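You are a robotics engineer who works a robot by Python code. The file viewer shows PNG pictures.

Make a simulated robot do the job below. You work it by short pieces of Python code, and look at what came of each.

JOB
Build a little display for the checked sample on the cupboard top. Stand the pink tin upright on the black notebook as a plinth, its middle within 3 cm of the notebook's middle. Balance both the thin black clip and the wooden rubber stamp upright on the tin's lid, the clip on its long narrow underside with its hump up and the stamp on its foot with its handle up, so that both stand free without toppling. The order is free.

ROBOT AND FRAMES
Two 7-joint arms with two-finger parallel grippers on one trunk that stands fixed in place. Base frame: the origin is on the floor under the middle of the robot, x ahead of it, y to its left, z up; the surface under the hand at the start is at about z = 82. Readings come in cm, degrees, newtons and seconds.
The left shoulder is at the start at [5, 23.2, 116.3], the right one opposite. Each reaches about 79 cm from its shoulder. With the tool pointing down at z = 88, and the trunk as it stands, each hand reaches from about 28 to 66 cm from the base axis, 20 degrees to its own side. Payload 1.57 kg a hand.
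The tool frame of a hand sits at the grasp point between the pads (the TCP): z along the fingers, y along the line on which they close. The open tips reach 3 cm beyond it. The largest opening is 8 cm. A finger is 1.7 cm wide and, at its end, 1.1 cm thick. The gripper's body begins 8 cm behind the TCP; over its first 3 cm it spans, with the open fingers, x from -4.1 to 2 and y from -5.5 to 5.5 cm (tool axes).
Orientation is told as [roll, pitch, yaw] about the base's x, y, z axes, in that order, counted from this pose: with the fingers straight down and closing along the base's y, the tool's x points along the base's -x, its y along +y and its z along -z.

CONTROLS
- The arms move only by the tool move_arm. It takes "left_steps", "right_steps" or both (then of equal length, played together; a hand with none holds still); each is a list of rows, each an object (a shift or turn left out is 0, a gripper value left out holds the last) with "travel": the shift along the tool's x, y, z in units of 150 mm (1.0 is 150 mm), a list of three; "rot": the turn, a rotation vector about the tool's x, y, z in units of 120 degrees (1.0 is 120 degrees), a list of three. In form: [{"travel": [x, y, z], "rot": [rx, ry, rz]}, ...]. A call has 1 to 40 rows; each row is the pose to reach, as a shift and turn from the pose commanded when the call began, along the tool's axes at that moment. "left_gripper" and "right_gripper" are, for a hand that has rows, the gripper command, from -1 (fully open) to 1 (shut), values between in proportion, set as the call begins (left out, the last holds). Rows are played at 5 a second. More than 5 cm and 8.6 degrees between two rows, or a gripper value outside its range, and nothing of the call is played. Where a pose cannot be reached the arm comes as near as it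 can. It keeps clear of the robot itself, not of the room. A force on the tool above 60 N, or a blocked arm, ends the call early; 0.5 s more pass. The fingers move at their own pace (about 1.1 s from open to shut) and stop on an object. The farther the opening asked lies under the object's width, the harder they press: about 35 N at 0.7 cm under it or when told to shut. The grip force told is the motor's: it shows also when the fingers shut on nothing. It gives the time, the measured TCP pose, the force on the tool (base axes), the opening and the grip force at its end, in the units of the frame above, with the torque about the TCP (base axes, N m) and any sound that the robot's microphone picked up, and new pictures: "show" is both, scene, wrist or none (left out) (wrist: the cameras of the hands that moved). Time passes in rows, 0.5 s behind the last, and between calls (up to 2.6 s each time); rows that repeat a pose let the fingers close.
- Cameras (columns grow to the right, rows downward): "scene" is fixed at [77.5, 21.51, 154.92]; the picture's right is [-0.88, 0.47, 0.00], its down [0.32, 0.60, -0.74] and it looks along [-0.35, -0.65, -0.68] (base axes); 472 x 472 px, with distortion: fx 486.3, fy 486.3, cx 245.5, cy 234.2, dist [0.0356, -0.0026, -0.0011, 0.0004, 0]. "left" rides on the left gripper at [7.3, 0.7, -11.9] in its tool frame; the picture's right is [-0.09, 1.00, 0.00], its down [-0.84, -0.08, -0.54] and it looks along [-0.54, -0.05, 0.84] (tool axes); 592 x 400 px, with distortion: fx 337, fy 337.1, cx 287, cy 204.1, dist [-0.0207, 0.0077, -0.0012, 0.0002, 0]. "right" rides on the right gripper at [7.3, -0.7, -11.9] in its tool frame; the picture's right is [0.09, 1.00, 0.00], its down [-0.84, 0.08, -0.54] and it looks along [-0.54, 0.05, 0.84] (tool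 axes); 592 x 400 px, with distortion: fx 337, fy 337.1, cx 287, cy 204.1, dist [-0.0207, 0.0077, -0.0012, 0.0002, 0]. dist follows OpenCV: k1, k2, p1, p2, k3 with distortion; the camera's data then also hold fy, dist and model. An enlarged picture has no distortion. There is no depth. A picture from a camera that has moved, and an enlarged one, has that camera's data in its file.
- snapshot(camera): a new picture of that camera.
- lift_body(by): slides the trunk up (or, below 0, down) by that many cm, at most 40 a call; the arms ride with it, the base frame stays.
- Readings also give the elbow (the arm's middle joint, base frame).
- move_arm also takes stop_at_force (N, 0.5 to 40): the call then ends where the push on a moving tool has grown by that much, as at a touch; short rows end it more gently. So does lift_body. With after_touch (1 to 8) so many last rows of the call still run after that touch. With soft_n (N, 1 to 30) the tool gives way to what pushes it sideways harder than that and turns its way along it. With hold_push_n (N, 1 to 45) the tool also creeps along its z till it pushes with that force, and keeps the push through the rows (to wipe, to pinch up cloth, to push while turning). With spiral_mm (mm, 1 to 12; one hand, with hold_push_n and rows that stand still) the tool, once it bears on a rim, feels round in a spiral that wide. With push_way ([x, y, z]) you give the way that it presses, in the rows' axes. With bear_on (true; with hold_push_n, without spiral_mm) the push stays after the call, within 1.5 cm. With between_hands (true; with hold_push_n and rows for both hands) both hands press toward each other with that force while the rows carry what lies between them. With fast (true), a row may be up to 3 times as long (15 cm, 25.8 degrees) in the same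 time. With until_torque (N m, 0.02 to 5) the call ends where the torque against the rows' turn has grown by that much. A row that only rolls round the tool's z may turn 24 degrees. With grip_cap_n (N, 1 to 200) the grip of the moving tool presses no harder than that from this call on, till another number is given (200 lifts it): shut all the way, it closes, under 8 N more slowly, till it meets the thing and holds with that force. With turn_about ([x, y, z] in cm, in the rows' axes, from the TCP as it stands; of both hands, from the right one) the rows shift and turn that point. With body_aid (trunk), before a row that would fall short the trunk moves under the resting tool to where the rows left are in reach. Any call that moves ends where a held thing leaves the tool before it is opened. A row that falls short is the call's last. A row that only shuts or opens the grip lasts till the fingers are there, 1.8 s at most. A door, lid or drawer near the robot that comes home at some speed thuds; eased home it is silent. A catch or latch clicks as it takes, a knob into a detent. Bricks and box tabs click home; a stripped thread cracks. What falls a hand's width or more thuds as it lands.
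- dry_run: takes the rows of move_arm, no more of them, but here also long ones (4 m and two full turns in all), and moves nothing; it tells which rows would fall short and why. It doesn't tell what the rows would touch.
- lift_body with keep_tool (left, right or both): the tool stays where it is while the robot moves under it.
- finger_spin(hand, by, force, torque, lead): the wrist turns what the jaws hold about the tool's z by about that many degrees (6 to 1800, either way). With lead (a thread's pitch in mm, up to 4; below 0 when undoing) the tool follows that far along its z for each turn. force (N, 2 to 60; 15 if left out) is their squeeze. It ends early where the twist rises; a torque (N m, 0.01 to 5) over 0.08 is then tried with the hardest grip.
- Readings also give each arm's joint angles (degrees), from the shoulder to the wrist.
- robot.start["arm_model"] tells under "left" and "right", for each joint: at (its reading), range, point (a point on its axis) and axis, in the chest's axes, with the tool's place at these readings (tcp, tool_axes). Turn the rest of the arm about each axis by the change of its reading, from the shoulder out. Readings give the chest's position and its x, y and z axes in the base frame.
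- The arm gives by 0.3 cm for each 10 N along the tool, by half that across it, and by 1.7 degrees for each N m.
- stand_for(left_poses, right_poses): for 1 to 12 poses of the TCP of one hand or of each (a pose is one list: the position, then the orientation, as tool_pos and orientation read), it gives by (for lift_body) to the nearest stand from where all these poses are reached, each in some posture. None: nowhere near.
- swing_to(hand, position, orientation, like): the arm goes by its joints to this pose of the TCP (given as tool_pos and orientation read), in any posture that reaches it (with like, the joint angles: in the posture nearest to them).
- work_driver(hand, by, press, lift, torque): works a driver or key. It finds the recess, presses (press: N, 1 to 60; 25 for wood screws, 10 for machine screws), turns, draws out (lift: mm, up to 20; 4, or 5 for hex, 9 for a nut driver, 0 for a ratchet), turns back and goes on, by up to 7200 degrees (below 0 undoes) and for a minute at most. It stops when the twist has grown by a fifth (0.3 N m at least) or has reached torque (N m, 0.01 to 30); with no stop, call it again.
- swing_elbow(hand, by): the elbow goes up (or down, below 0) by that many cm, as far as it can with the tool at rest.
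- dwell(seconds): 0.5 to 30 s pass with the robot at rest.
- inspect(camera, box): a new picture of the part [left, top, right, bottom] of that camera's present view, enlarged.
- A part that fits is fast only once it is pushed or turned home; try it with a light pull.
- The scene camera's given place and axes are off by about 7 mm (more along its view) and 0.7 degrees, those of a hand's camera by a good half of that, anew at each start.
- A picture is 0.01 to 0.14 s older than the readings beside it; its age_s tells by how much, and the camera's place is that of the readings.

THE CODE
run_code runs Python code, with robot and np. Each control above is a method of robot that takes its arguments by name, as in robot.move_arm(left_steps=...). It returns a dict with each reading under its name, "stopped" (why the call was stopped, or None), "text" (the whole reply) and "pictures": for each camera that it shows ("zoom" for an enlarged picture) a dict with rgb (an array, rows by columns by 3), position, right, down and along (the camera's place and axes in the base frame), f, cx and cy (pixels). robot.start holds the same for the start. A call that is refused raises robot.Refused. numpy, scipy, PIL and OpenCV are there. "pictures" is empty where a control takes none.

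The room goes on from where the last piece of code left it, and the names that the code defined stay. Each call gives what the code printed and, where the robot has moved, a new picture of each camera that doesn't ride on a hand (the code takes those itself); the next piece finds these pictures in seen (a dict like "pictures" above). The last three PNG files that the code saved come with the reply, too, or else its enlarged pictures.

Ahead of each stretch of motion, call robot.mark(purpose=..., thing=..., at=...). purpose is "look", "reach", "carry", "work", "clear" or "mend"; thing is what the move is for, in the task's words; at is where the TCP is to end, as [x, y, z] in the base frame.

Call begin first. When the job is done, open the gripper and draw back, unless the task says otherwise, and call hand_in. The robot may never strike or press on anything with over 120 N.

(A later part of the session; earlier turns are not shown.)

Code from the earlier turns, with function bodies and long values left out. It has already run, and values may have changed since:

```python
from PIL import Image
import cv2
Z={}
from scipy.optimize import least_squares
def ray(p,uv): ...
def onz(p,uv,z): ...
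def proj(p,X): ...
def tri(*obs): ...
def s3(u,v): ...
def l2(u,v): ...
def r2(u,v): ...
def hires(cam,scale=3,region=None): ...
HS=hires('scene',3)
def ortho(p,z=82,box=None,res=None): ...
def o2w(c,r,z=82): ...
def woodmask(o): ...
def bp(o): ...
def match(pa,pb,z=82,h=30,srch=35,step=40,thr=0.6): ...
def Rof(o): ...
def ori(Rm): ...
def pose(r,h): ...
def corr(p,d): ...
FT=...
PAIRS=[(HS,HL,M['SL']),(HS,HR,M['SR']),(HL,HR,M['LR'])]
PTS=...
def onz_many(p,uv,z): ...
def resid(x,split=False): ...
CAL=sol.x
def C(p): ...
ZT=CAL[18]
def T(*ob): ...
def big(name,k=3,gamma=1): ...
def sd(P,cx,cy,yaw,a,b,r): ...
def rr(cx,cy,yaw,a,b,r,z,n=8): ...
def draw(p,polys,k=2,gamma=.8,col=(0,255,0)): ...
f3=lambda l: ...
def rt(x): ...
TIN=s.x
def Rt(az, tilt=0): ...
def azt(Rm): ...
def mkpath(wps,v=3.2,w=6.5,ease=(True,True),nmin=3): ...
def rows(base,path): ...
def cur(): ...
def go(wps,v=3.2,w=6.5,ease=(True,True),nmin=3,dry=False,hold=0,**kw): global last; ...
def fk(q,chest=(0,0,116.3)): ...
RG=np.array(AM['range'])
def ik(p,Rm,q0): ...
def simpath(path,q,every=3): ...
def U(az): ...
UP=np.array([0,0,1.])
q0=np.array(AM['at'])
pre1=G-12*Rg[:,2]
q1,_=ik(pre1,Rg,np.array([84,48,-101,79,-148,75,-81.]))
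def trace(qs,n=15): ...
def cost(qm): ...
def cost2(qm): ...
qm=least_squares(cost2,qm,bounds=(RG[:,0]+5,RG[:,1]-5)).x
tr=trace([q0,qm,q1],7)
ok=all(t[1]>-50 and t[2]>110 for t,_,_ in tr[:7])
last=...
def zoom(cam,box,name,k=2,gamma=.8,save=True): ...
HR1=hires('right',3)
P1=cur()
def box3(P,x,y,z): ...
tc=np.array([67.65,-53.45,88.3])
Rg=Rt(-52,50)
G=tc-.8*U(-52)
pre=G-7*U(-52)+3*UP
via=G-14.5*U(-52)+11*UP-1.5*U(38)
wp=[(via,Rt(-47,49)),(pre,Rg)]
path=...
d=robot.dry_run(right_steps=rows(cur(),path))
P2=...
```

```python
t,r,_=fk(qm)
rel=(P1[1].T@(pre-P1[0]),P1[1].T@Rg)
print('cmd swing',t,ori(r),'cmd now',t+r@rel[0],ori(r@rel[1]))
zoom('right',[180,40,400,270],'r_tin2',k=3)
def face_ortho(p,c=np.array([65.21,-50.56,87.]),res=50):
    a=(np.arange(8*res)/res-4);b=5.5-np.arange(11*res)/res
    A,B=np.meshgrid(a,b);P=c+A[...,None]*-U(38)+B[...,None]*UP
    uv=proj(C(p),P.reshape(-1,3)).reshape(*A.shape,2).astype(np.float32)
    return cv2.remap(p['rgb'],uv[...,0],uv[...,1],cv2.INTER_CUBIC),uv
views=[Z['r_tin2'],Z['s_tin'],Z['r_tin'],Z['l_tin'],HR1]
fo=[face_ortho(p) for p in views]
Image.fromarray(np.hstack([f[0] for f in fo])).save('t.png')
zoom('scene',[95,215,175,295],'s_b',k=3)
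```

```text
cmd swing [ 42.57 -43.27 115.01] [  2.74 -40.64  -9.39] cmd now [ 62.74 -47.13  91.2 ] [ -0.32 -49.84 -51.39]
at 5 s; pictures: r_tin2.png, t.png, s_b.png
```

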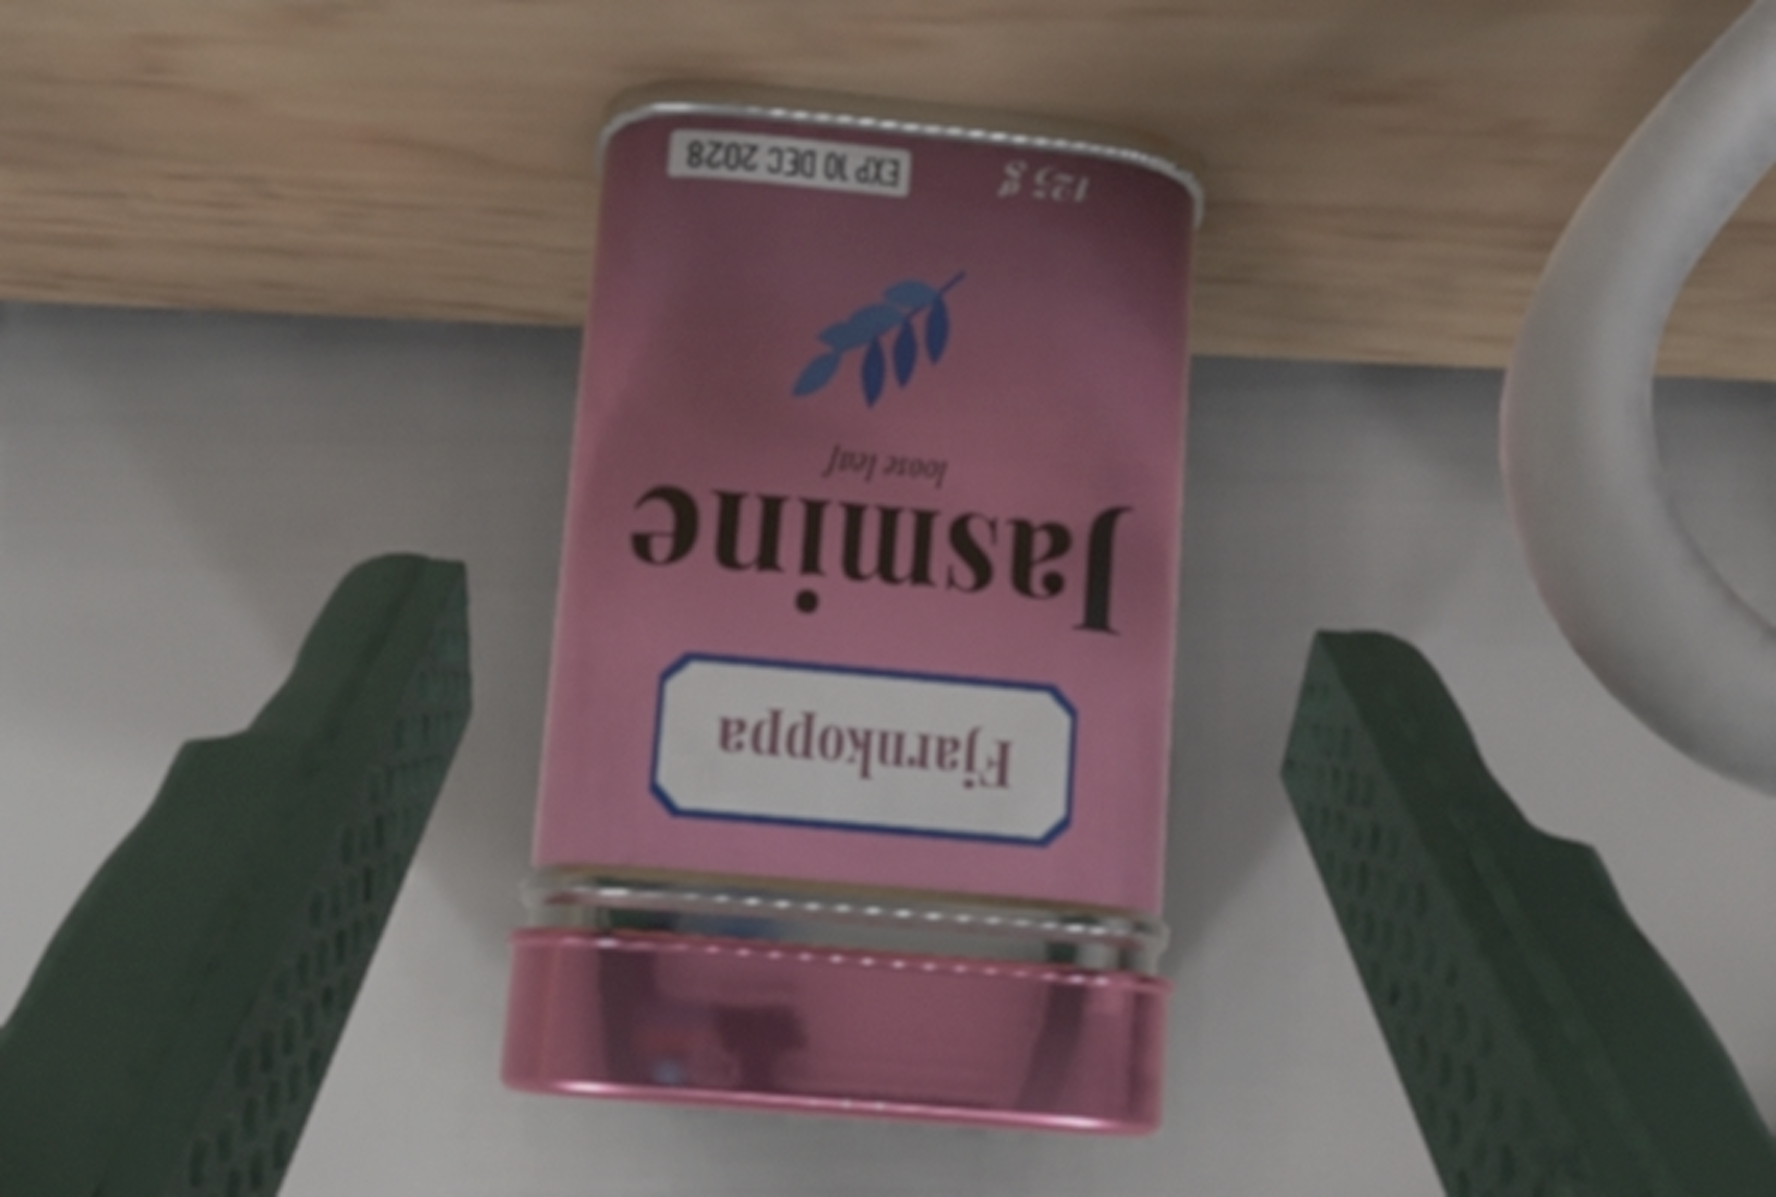

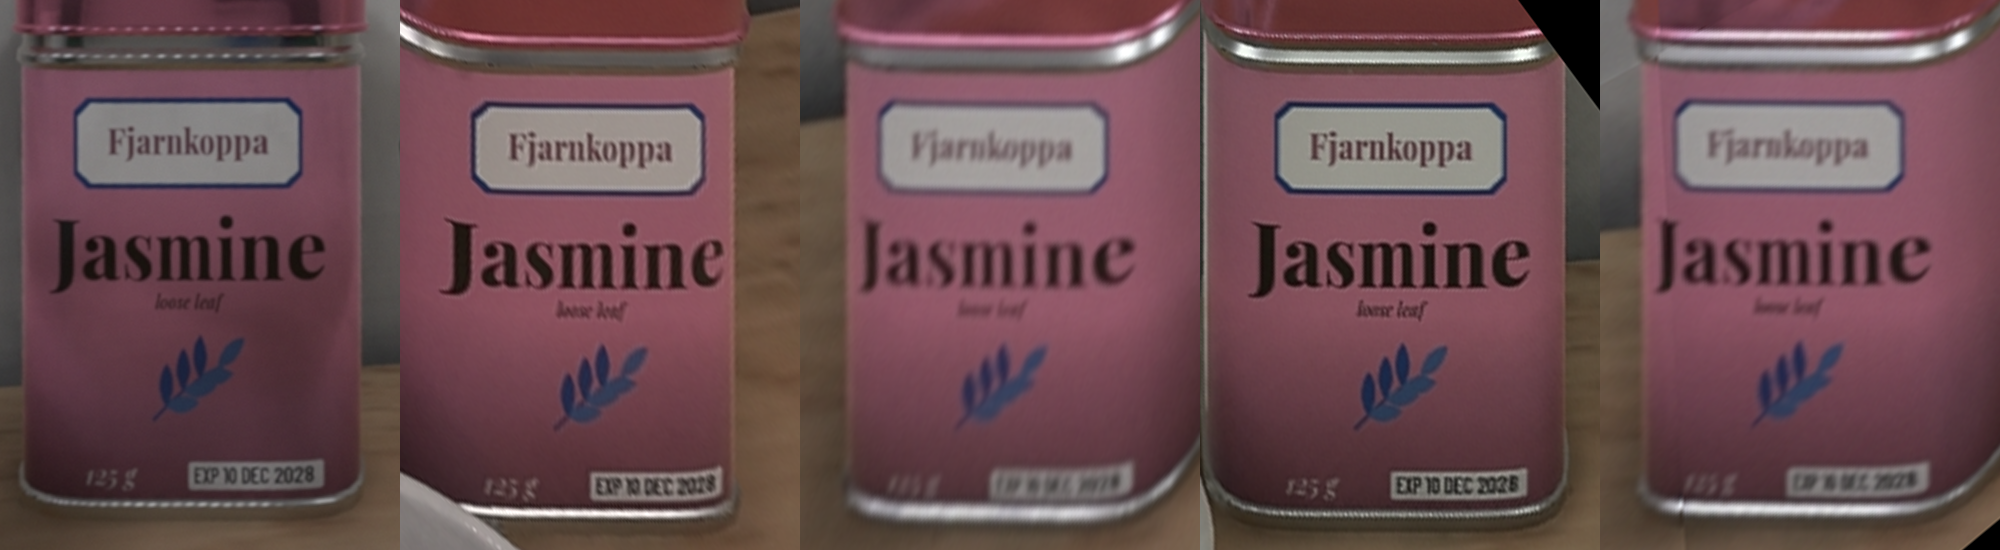

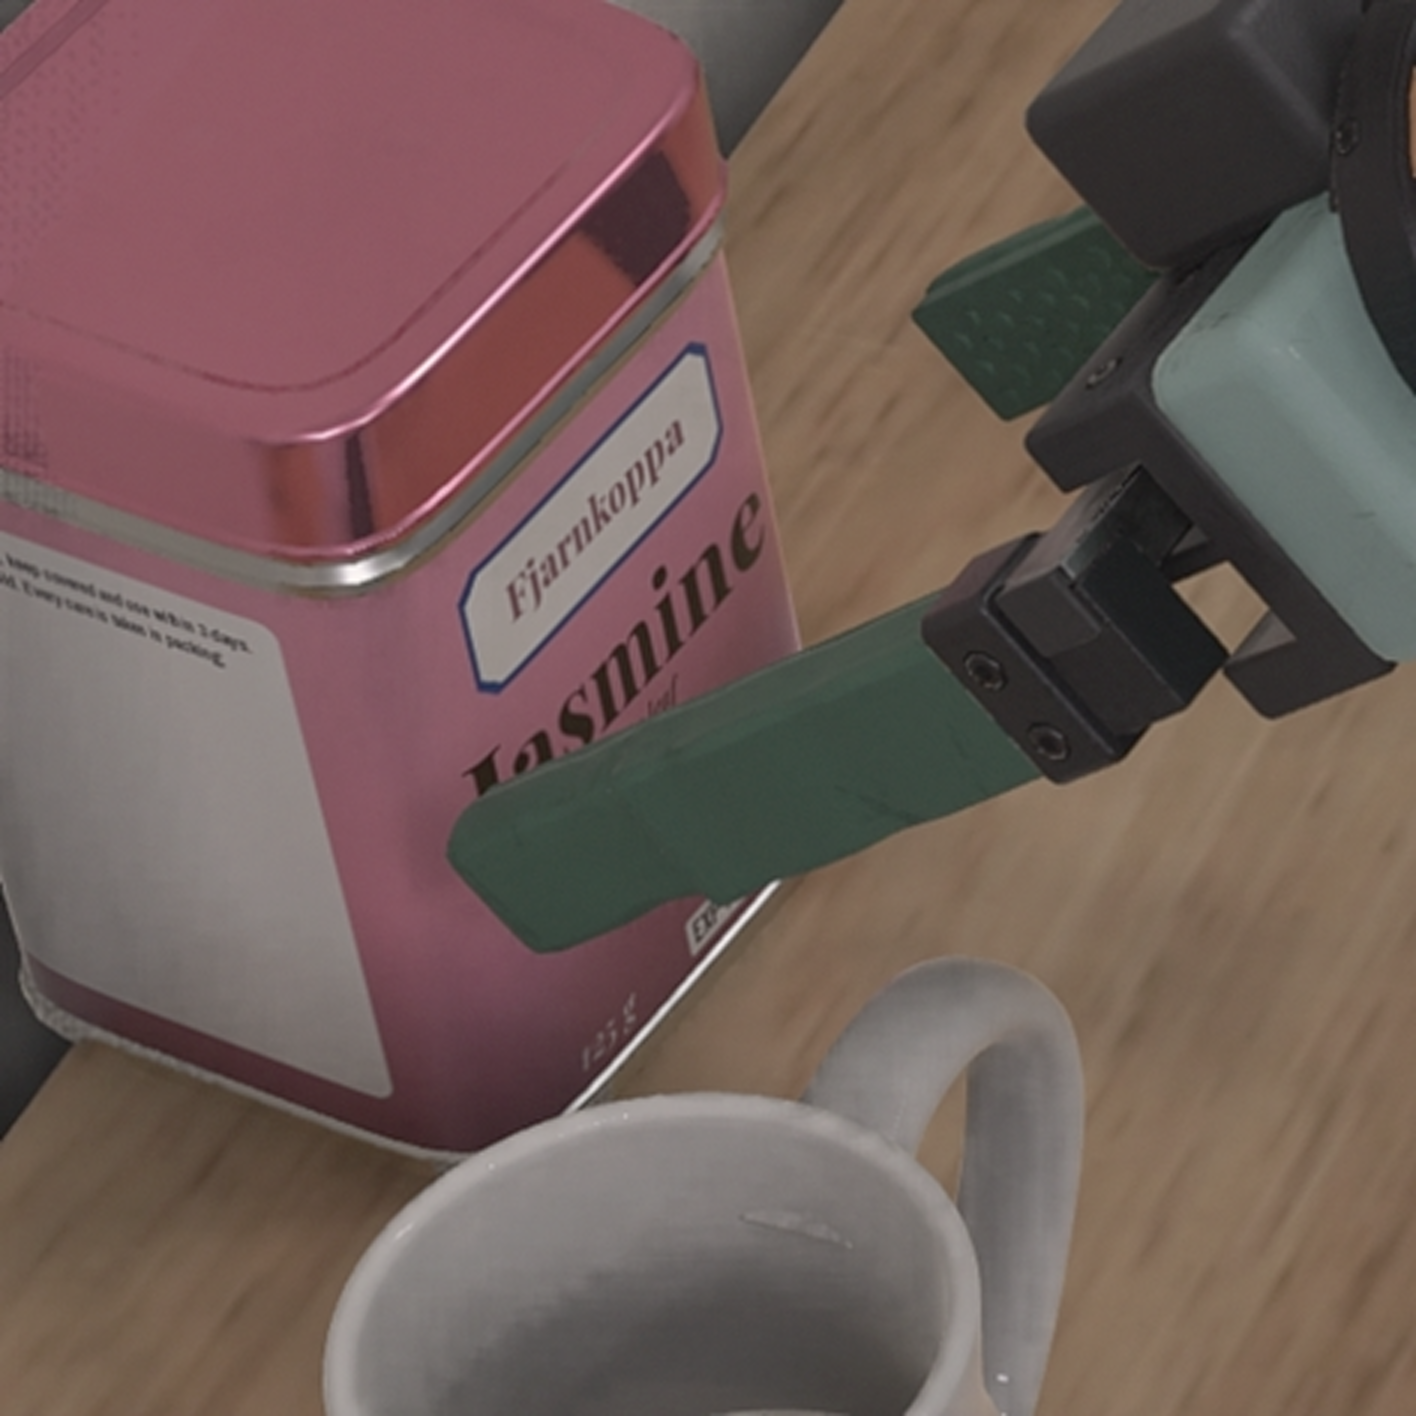

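```python
from scipy.ndimage import map_coordinates
g=[bp(f[0]) for f in fo];TP=[]
for c,r in [(125,143),(250,143),(228,240),(140,262),(200,375),(222,470)]:
    ob=[]
    for i,p in enumerate(views):
        h=22;s_=16
        res=cv2.matchTemplate(g[i][r-h-s_:r+h+s_+1,c-h-s_:c+h+s_+1],g[0][r-h:r+h+1,c-h:c+h+1],cv2.TM_CCOEFF_NORMED)
        _,mx,_,(j,k)=cv2.minMaxLoc(res)
        if mx>.6: ob.append((p,tuple(fo[i][1][r+k-s_,c+j-s_])))
    TP.append(ob)
PTS=PTS[:2]+TP
FT+=[(Z['s_b'],P2,-1,-4,f3([(912,315)])[0]),(Z['s_b'],P2,1,-4,f3([(1006,420)])[0]),(Z['s_hand'],P1,1,-4,f3([(103,1146)])[0])]
m=match(HS,HR1,z=81.9,srch=25);print(len(m));PAIRS=PAIRS[:3]+[(HS,HR1,m)]
sol=least_squares(resid,CAL,loss='soft_l1');CAL=sol.x;ZT=CAL[18]
print(CAL[:6],CAL[6:12],CAL[12:18],CAL[18:])
a,b,c_=resid(CAL,True);print([np.median(abs(k))*.04 for k in a]);print(np.linalg.norm(b,axis=1)*.05)
XP=np.array([T(*ob)[0] for ob in TP])
for ob in TP: print(T(*ob))
print('along',XP@U(-52),'lat',XP@U(38))
# lateral edges from the close view
p=C(Z['r_tin2']);dface=np.mean(XP@U(-52))
def onpl(p,uv,n,d0):
    o,d=ray(p,uv);return o+d*(d0-o@n)/(d@n)
for uv in f3([(654,735),(1075,765)]): X=onpl(p,uv,U(-52),dface);print('label',X@U(38),X[2])
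for uv in f3([(562,560),(1177,600),(501,1075),(1162,1120),(509,935),(1172,985)]): X=onpl(p,uv,U(-52),dface+1.25);print('edge',X@U(38),X[2])
for uv in f3([(830,1112),(900,118)]): print(onpl(p,uv,U(-52),dface-.1))
s=least_squares(rt,TIN);print(s.x, s.x[:2]@U(38)[:2], s.x[:2]@U(-52)[:2]);print('now',cur()[0]@U(38),cur()[0]@U(-52))
```

```text
27
[ 0.3  -0.18  0.42  0.42 -0.61 -0.81] [ 0.38 -0.37 -0.07 -0.36 -0.12 -0.34] [-0.08 -0.07 -0.55  0.04  0.13  0.23] [82.    0.8   2.93  0.08]
[np.float64(0.0075235236444832765), np.float64(0.00798074013085781), np.float64(0.008099352548836425), np.float64(0.02308478293857874)]
[0.02 0.05 0.04 0.05 0.04 0.01 0.07 0.05 0.02 0.03 0.01 0.01 0.02 0.03 0.07 0.06 0.1 ]
(array([ 66.36, -49.62,  89.65]), array([0.04, 0.02, 0.04, 0.02, 0.02]))
(array([ 64.36, -51.17,  89.65]), array([0.06, 0.01, 0.05, 0.03, 0.01]))
(array([ 64.71, -50.88,  87.7 ]), array([0.06, 0.02, 0.04, 0.02, 0.01]))
(array([ 66.12, -49.81,  87.25]), array([0.05, 0.02, 0.04, 0.02, 0.01]))
(array([ 65.17, -50.54,  84.97]), array([0.07, 0.04, 0.05, 0.03, 0.01]))
(array([ 64.81, -50.81,  83.07]), array([0.07, 0.04, 0.04, 0.04, 0.01]))
along [79.96 79.94 79.94 79.96 79.95 79.94] lat [21.74 19.21 19.67 21.44 20.24 19.79]
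label 18.233048322559238 89.73207908852025
label 22.806219490704105 89.65779730209289
edge 16.901971377998912 87.53276344941789
edge 24.120324284375368 87.32502484499878
edge 16.8095851557148 93.46936934180657
edge 24.267070517839887 93.41556933163878
edge 16.738998370195052 91.90997939978243
edge 24.301030592774758 91.87463144401295
[ 65.26 -50.34  93.59]
[ 65.19 -50.39  82.43]
[ 67.6  -53.29 -51.97   3.75   3.68   1.3   93.57   0.04] 20.463812335963272 83.61107705378396
now 20.338711659073528 75.71186173942012
at 5 s; pictures: none, as the robot has not moved
```

```python
tc=83.55*U(-52)+20.51*U(38)+88.5*UP;Rg=Rt(-52.2,50);G=tc-.6*U(-52)
print(G)
robot.mark(purpose='reach',thing='pink tin',at=G.tolist())
mid=G-4.8*U(-52)+1.9*UP
go([(mid,Rg),(G,Rg)],v=1.5)
print('lat',cur()[0]@U(38),'along',cur()[0]@U(-52))
zoom('right',[0,0,592,400],'r_a');zoom('scene',[70,190,200,320],'s_a')
```

```text
[ 67.23 -52.74  88.5 ]
8 rows; stopped: None
time_s: 7.0
left_tool_pos: [40.96, -2.89, 119.07]
right_tool_pos: [67.28, -52.67, 88.65]
right_orientation: [0.2, -49.9, -52.7]
right_force: [-0.3, 0.3, 0.6]
right_ft_torque: [0.0, 0.02, -0.03]
right_width: 7.99
right_grasp_force: 0.1
right_joint angles: [72.3, 32.6, -80.4, 31.7, -146.5, 52.3, -106.5]
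right_elbow: [29.62, -37.39, 108.69]
right joints allow a turn about the tool's z of: [280.0, -70.0]
chest position: [-0.04, -0.06, 116.29]
lat 20.59047359725783 along 82.92623045237634
at 7 s; pictures: scene, r_a.png, s_a.png
```

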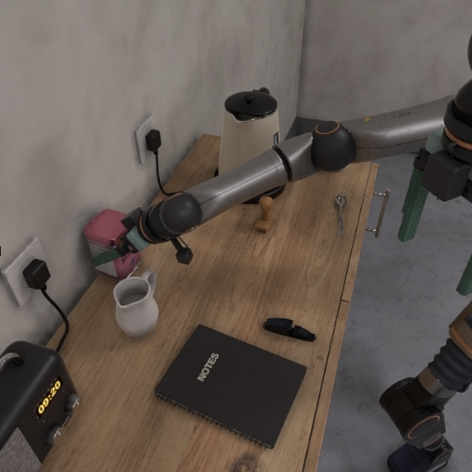

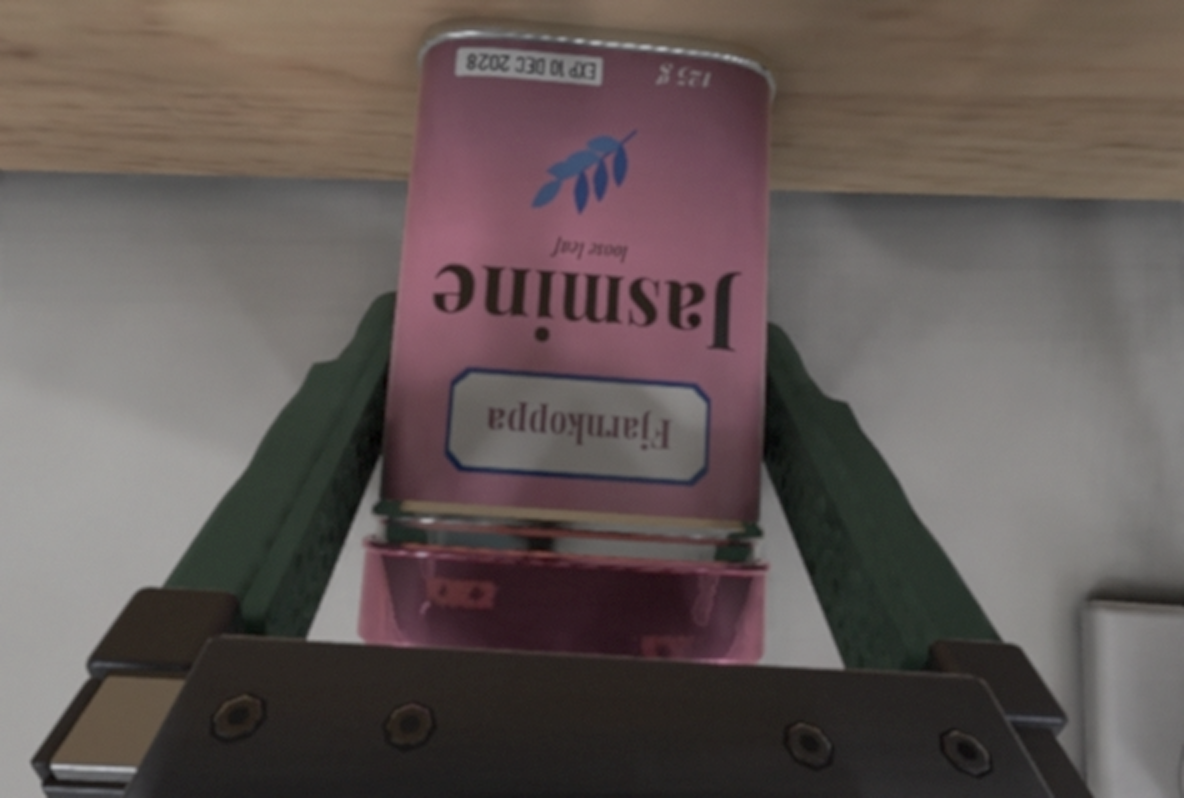

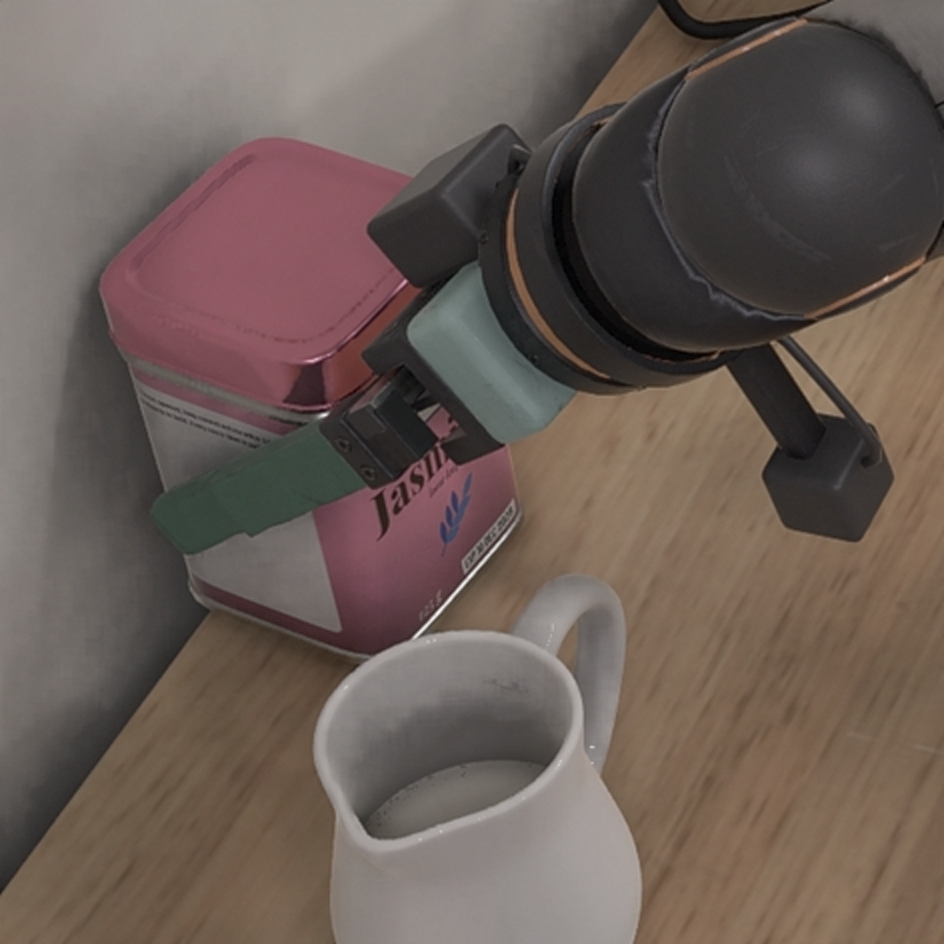

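```python
def grip(g,n=1,**kw):
    global last
    last=robot.move_arm(right_steps=[dict(travel=[0,0,0],rot=[0,0,0])]*n,right_gripper=g,**kw)
    print('stopped',last['stopped']);print('\n'.join(l for l in last['text'].split('\n') if not l.startswith(('left_','chest','trunk'))))
grip(1,grip_cap_n=28)
PG=cur()
AZ=-8;NB=np.array([58.76,-18.37,83.15])
PLACE=np.r_[NB[:2],88.65+1.1]-.6*U(AZ)
wp=[(G+3*UP-.8*U(-52),Rg),(np.array([62.5,-50,98.5]),Rt(-48,50)),(np.array([56.5,-39,100]),Rt(-33,50)),(np.array([57.5,-22.5,95.5]),Rt(-12,50)),(PLACE+2.5*UP,Rt(AZ,50)),(PLACE+.9*UP,Rt(AZ,50))]
pa=go(wp,v=2.6,dry=True)
for p,r in pa:
    c=p+.6*U(ori(r)[2]);w=p-21*r[:,2]
    print(p,'handle gap',round(float(sd([63.3,-42.1],c[0],c[1],ori(r)[2],3.8,3.8,1.3)),1),'bottom',round(p[2]-6.6,1),'wrist-left tip',round(np.linalg.norm(w-[41,-8,116]),1))
zoom('right',[0,0,592,400],'r_b');
```

```text
stopped None
time_s: 7.8
right_tool_pos: [67.26, -52.67, 88.63]
right_orientation: [0.1, -49.9, -52.5]
right_force: [0.1, 0.1, -0.1]
right_mean force: [-0.1, -0.01, 0.0]
right_ft_torque: [-0.03, 0.03, 0.02]
right_width: 7.35
right_grasp_force: 26.0
right_joint angles: [72.3, 32.6, -80.4, 31.6, -146.6, 52.3, -106.5]
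right_elbow: [29.68, -37.43, 108.83]
right joints allow a turn about the tool's z of: [280.0, -70.0]
22 every row is in reach
[ 67.16 -52.52  89.45] handle gap 7.5 bottom 82.9 wrist-left tip 38.1
[ 66.86 -52.21  91.04] handle gap 7.0 bottom 84.4 wrist-left tip 37.1
[ 66.05 -51.71  93.43] handle gap 6.2 bottom 86.8 wrist-left tip 35.7
[ 64.76 -51.18  95.92] handle gap 5.1 bottom 89.3 wrist-left tip 34.2
[ 63.32 -50.52  97.87] handle gap 4.1 bottom 91.3 wrist-left tip 32.9
[ 62.02 -49.59  98.7 ] handle gap 3.2 bottom 92.1 wrist-left tip 31.7
[ 60.55 -47.97  99.16] handle gap 2.3 bottom 92.6 wrist-left tip 29.9
[ 59.   -45.79  99.54] handle gap 1.8 bottom 92.9 wrist-left tip 27.9
[ 57.64 -43.3   99.81] handle gap 0.8 bottom 93.2 wrist-left tip 25.7
[ 56.73 -40.76  99.96] handle gap 1.7 bottom 93.4 wrist-left tip 23.7
[ 56.5  -38.41  99.99] handle gap 3.3 bottom 93.4 wrist-left tip 22.1
[ 56.55 -36.05  99.79] handle gap 4.4 bottom 93.2 wrist-left tip 20.5
[ 56.65 -33.61  99.36] handle gap 5.7 bottom 92.8 wrist-left tip 18.9
[ 56.78 -31.13  98.74] handle gap 7.5 bottom 92.1 wrist-left tip 17.4
[ 56.96 -28.67  97.98] handle gap 9.6 bottom 91.4 wrist-left tip 16.0
[ 57.15 -26.26  97.1 ] handle gap 11.9 bottom 90.5 wrist-left tip 14.8
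[ 57.36 -23.97  96.16] handle gap 14.1 bottom 89.6 wrist-left tip 13.8
[ 57.59 -21.76  95.16] handle gap 16.3 bottom 88.6 wrist-left tip 12.9
[ 57.98 -19.3   93.77] handle gap 18.7 bottom 87.2 wrist-left tip 12.4
[ 58.16 -18.3   92.45] handle gap 19.7 bottom 85.8 wrist-left tip 12.9
[ 58.17 -18.29  91.32] handle gap 19.7 bottom 84.7 wrist-left tip 13.8
[ 58.17 -18.29  90.65] handle gap 19.7 bottom 84.1 wrist-left tip 14.4
at 8 s; pictures: scene, r_b.png
```

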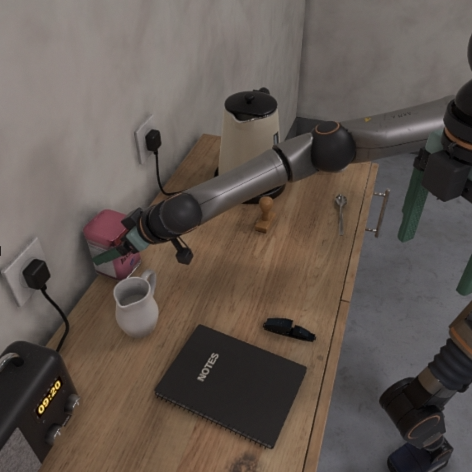

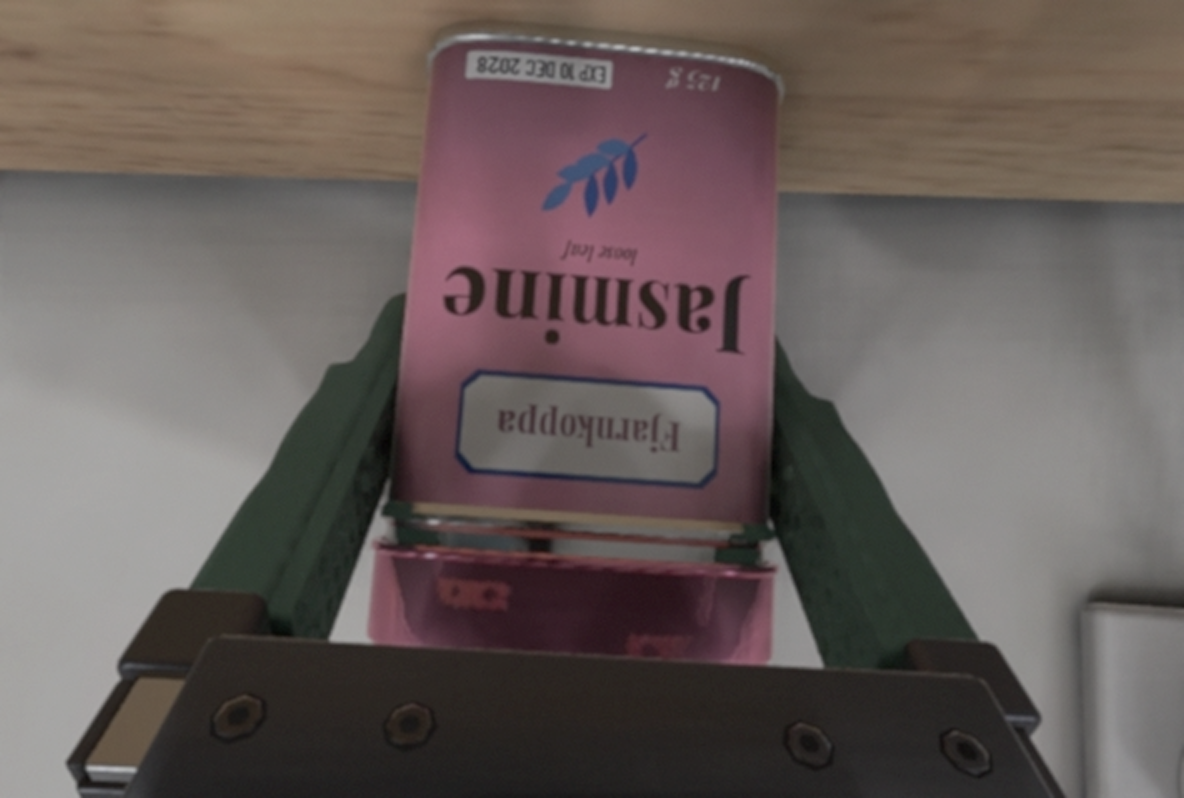

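```python
robot.mark(purpose='carry',thing='pink tin',at=PLACE.tolist())
wp[-1]=(PLACE+1.1*UP,Rt(AZ,50))
go(wp,v=2.6)
print(PLACE)
zoom('right',[0,0,592,400],'r_c');zoom('scene',[150,250,350,450],'s_a')
```

```text
21 rows; stopped: None
time_s: 12.3
left_tool_pos: [40.78, -2.7, 119.18]
right_tool_pos: [58.2, -17.99, 92.8]
right_orientation: [0.1, -53.4, -7.7]
right_force: [-6.1, -1.1, 26.2]
right_ft_torque: [-0.13, -0.72, -0.05]
right_width: 7.32
right_grasp_force: 25.9
right_joint angles: [69.7, 39.7, -85.7, 103.5, -159.9, 72.5, -97.3]
right_elbow: [27.53, -40.52, 108.35]
right joints allow a turn about the tool's z of: [280.0, -110.0]
chest position: [-0.25, 0.05, 116.3]
[ 58.17 -18.29  89.75]
at 12 s; pictures: scene, r_c.png, s_a.png
```

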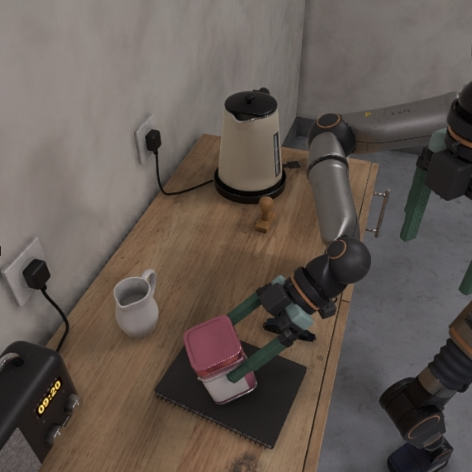

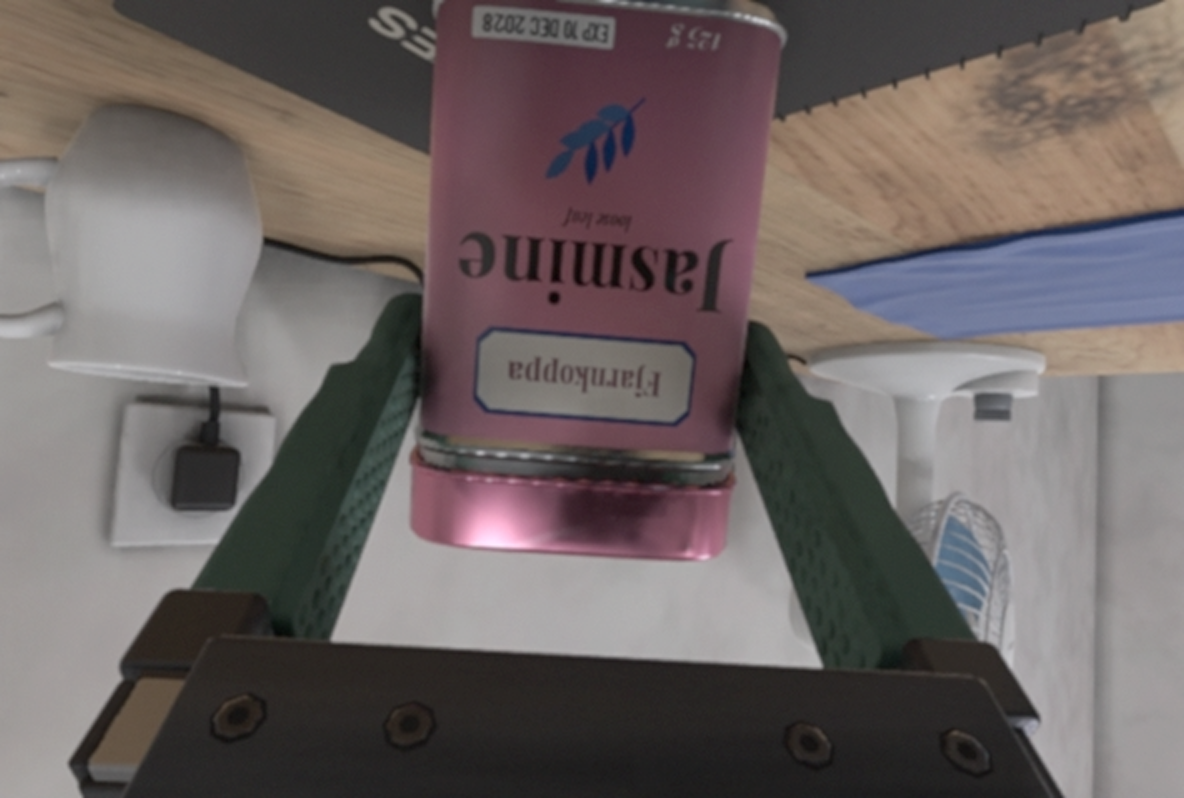

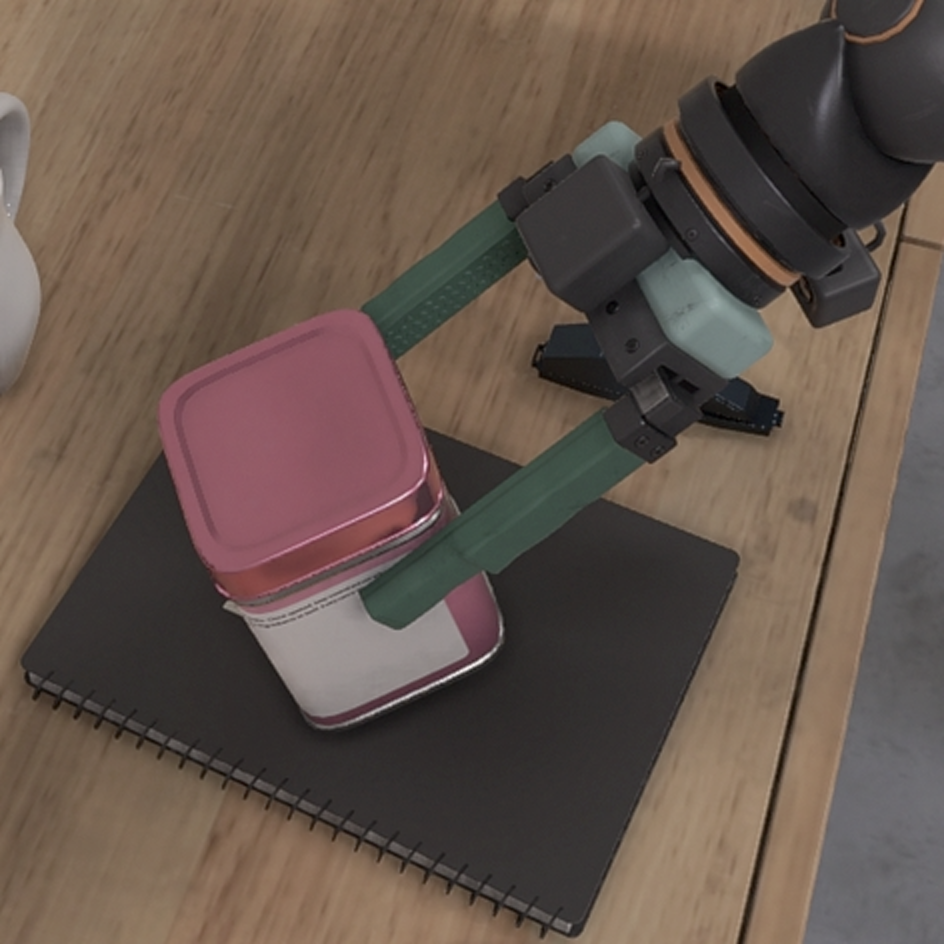

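```python
print(last['text'])
P3=cur()
zoom('scene',[172,308,272,408],'s_t3',k=3,gamma=.7)
zoom('right',[190,0,410,290],'r_t3',k=3)
zoom('left',[90,130,240,300],'l_t3',k=3,gamma=.7)
```

```text
time_s: 12.3
left_tool_pos: [40.78, -2.7, 119.18]
left_orientation: [-0.2, -0.2, 0.1]
left_force: [0.0, 0.4, 0.3]
left_ft_torque: [-0.02, 0.0, 0.0]
left_width: 8.02
left_grasp_force: 0.1
left_joint angles: [118.9, 1.6, -82.9, 67.4, -65.3, 107.3, -108.5]
left_elbow: [30.51, 21.88, 130.9]
right_tool_pos: [58.2, -17.99, 92.8]
right_orientation: [0.1, -53.4, -7.7]
right_force: [-6.1, -1.1, 26.2]
right_ft_torque: [-0.13, -0.72, -0.05]
right_width: 7.32
right_grasp_force: 25.9
right_joint angles: [69.7, 39.7, -85.7, 103.5, -159.9, 72.5, -97.3]
right_elbow: [27.53, -40.52, 108.35]
right joints allow a turn about the tool's z of: [280.0, -110.0]
trunk travel left (down, up): [-33.2, 11.1]
chest position: [-0.25, 0.05, 116.3]
chest axes: [[1.0, 0.0, 0.003], [0.0, 1.0, -0.0009], [-0.003, 0.0009, 1.0]]
at 12 s; pictures: s_t3.png, r_t3.png, l_t3.png
```

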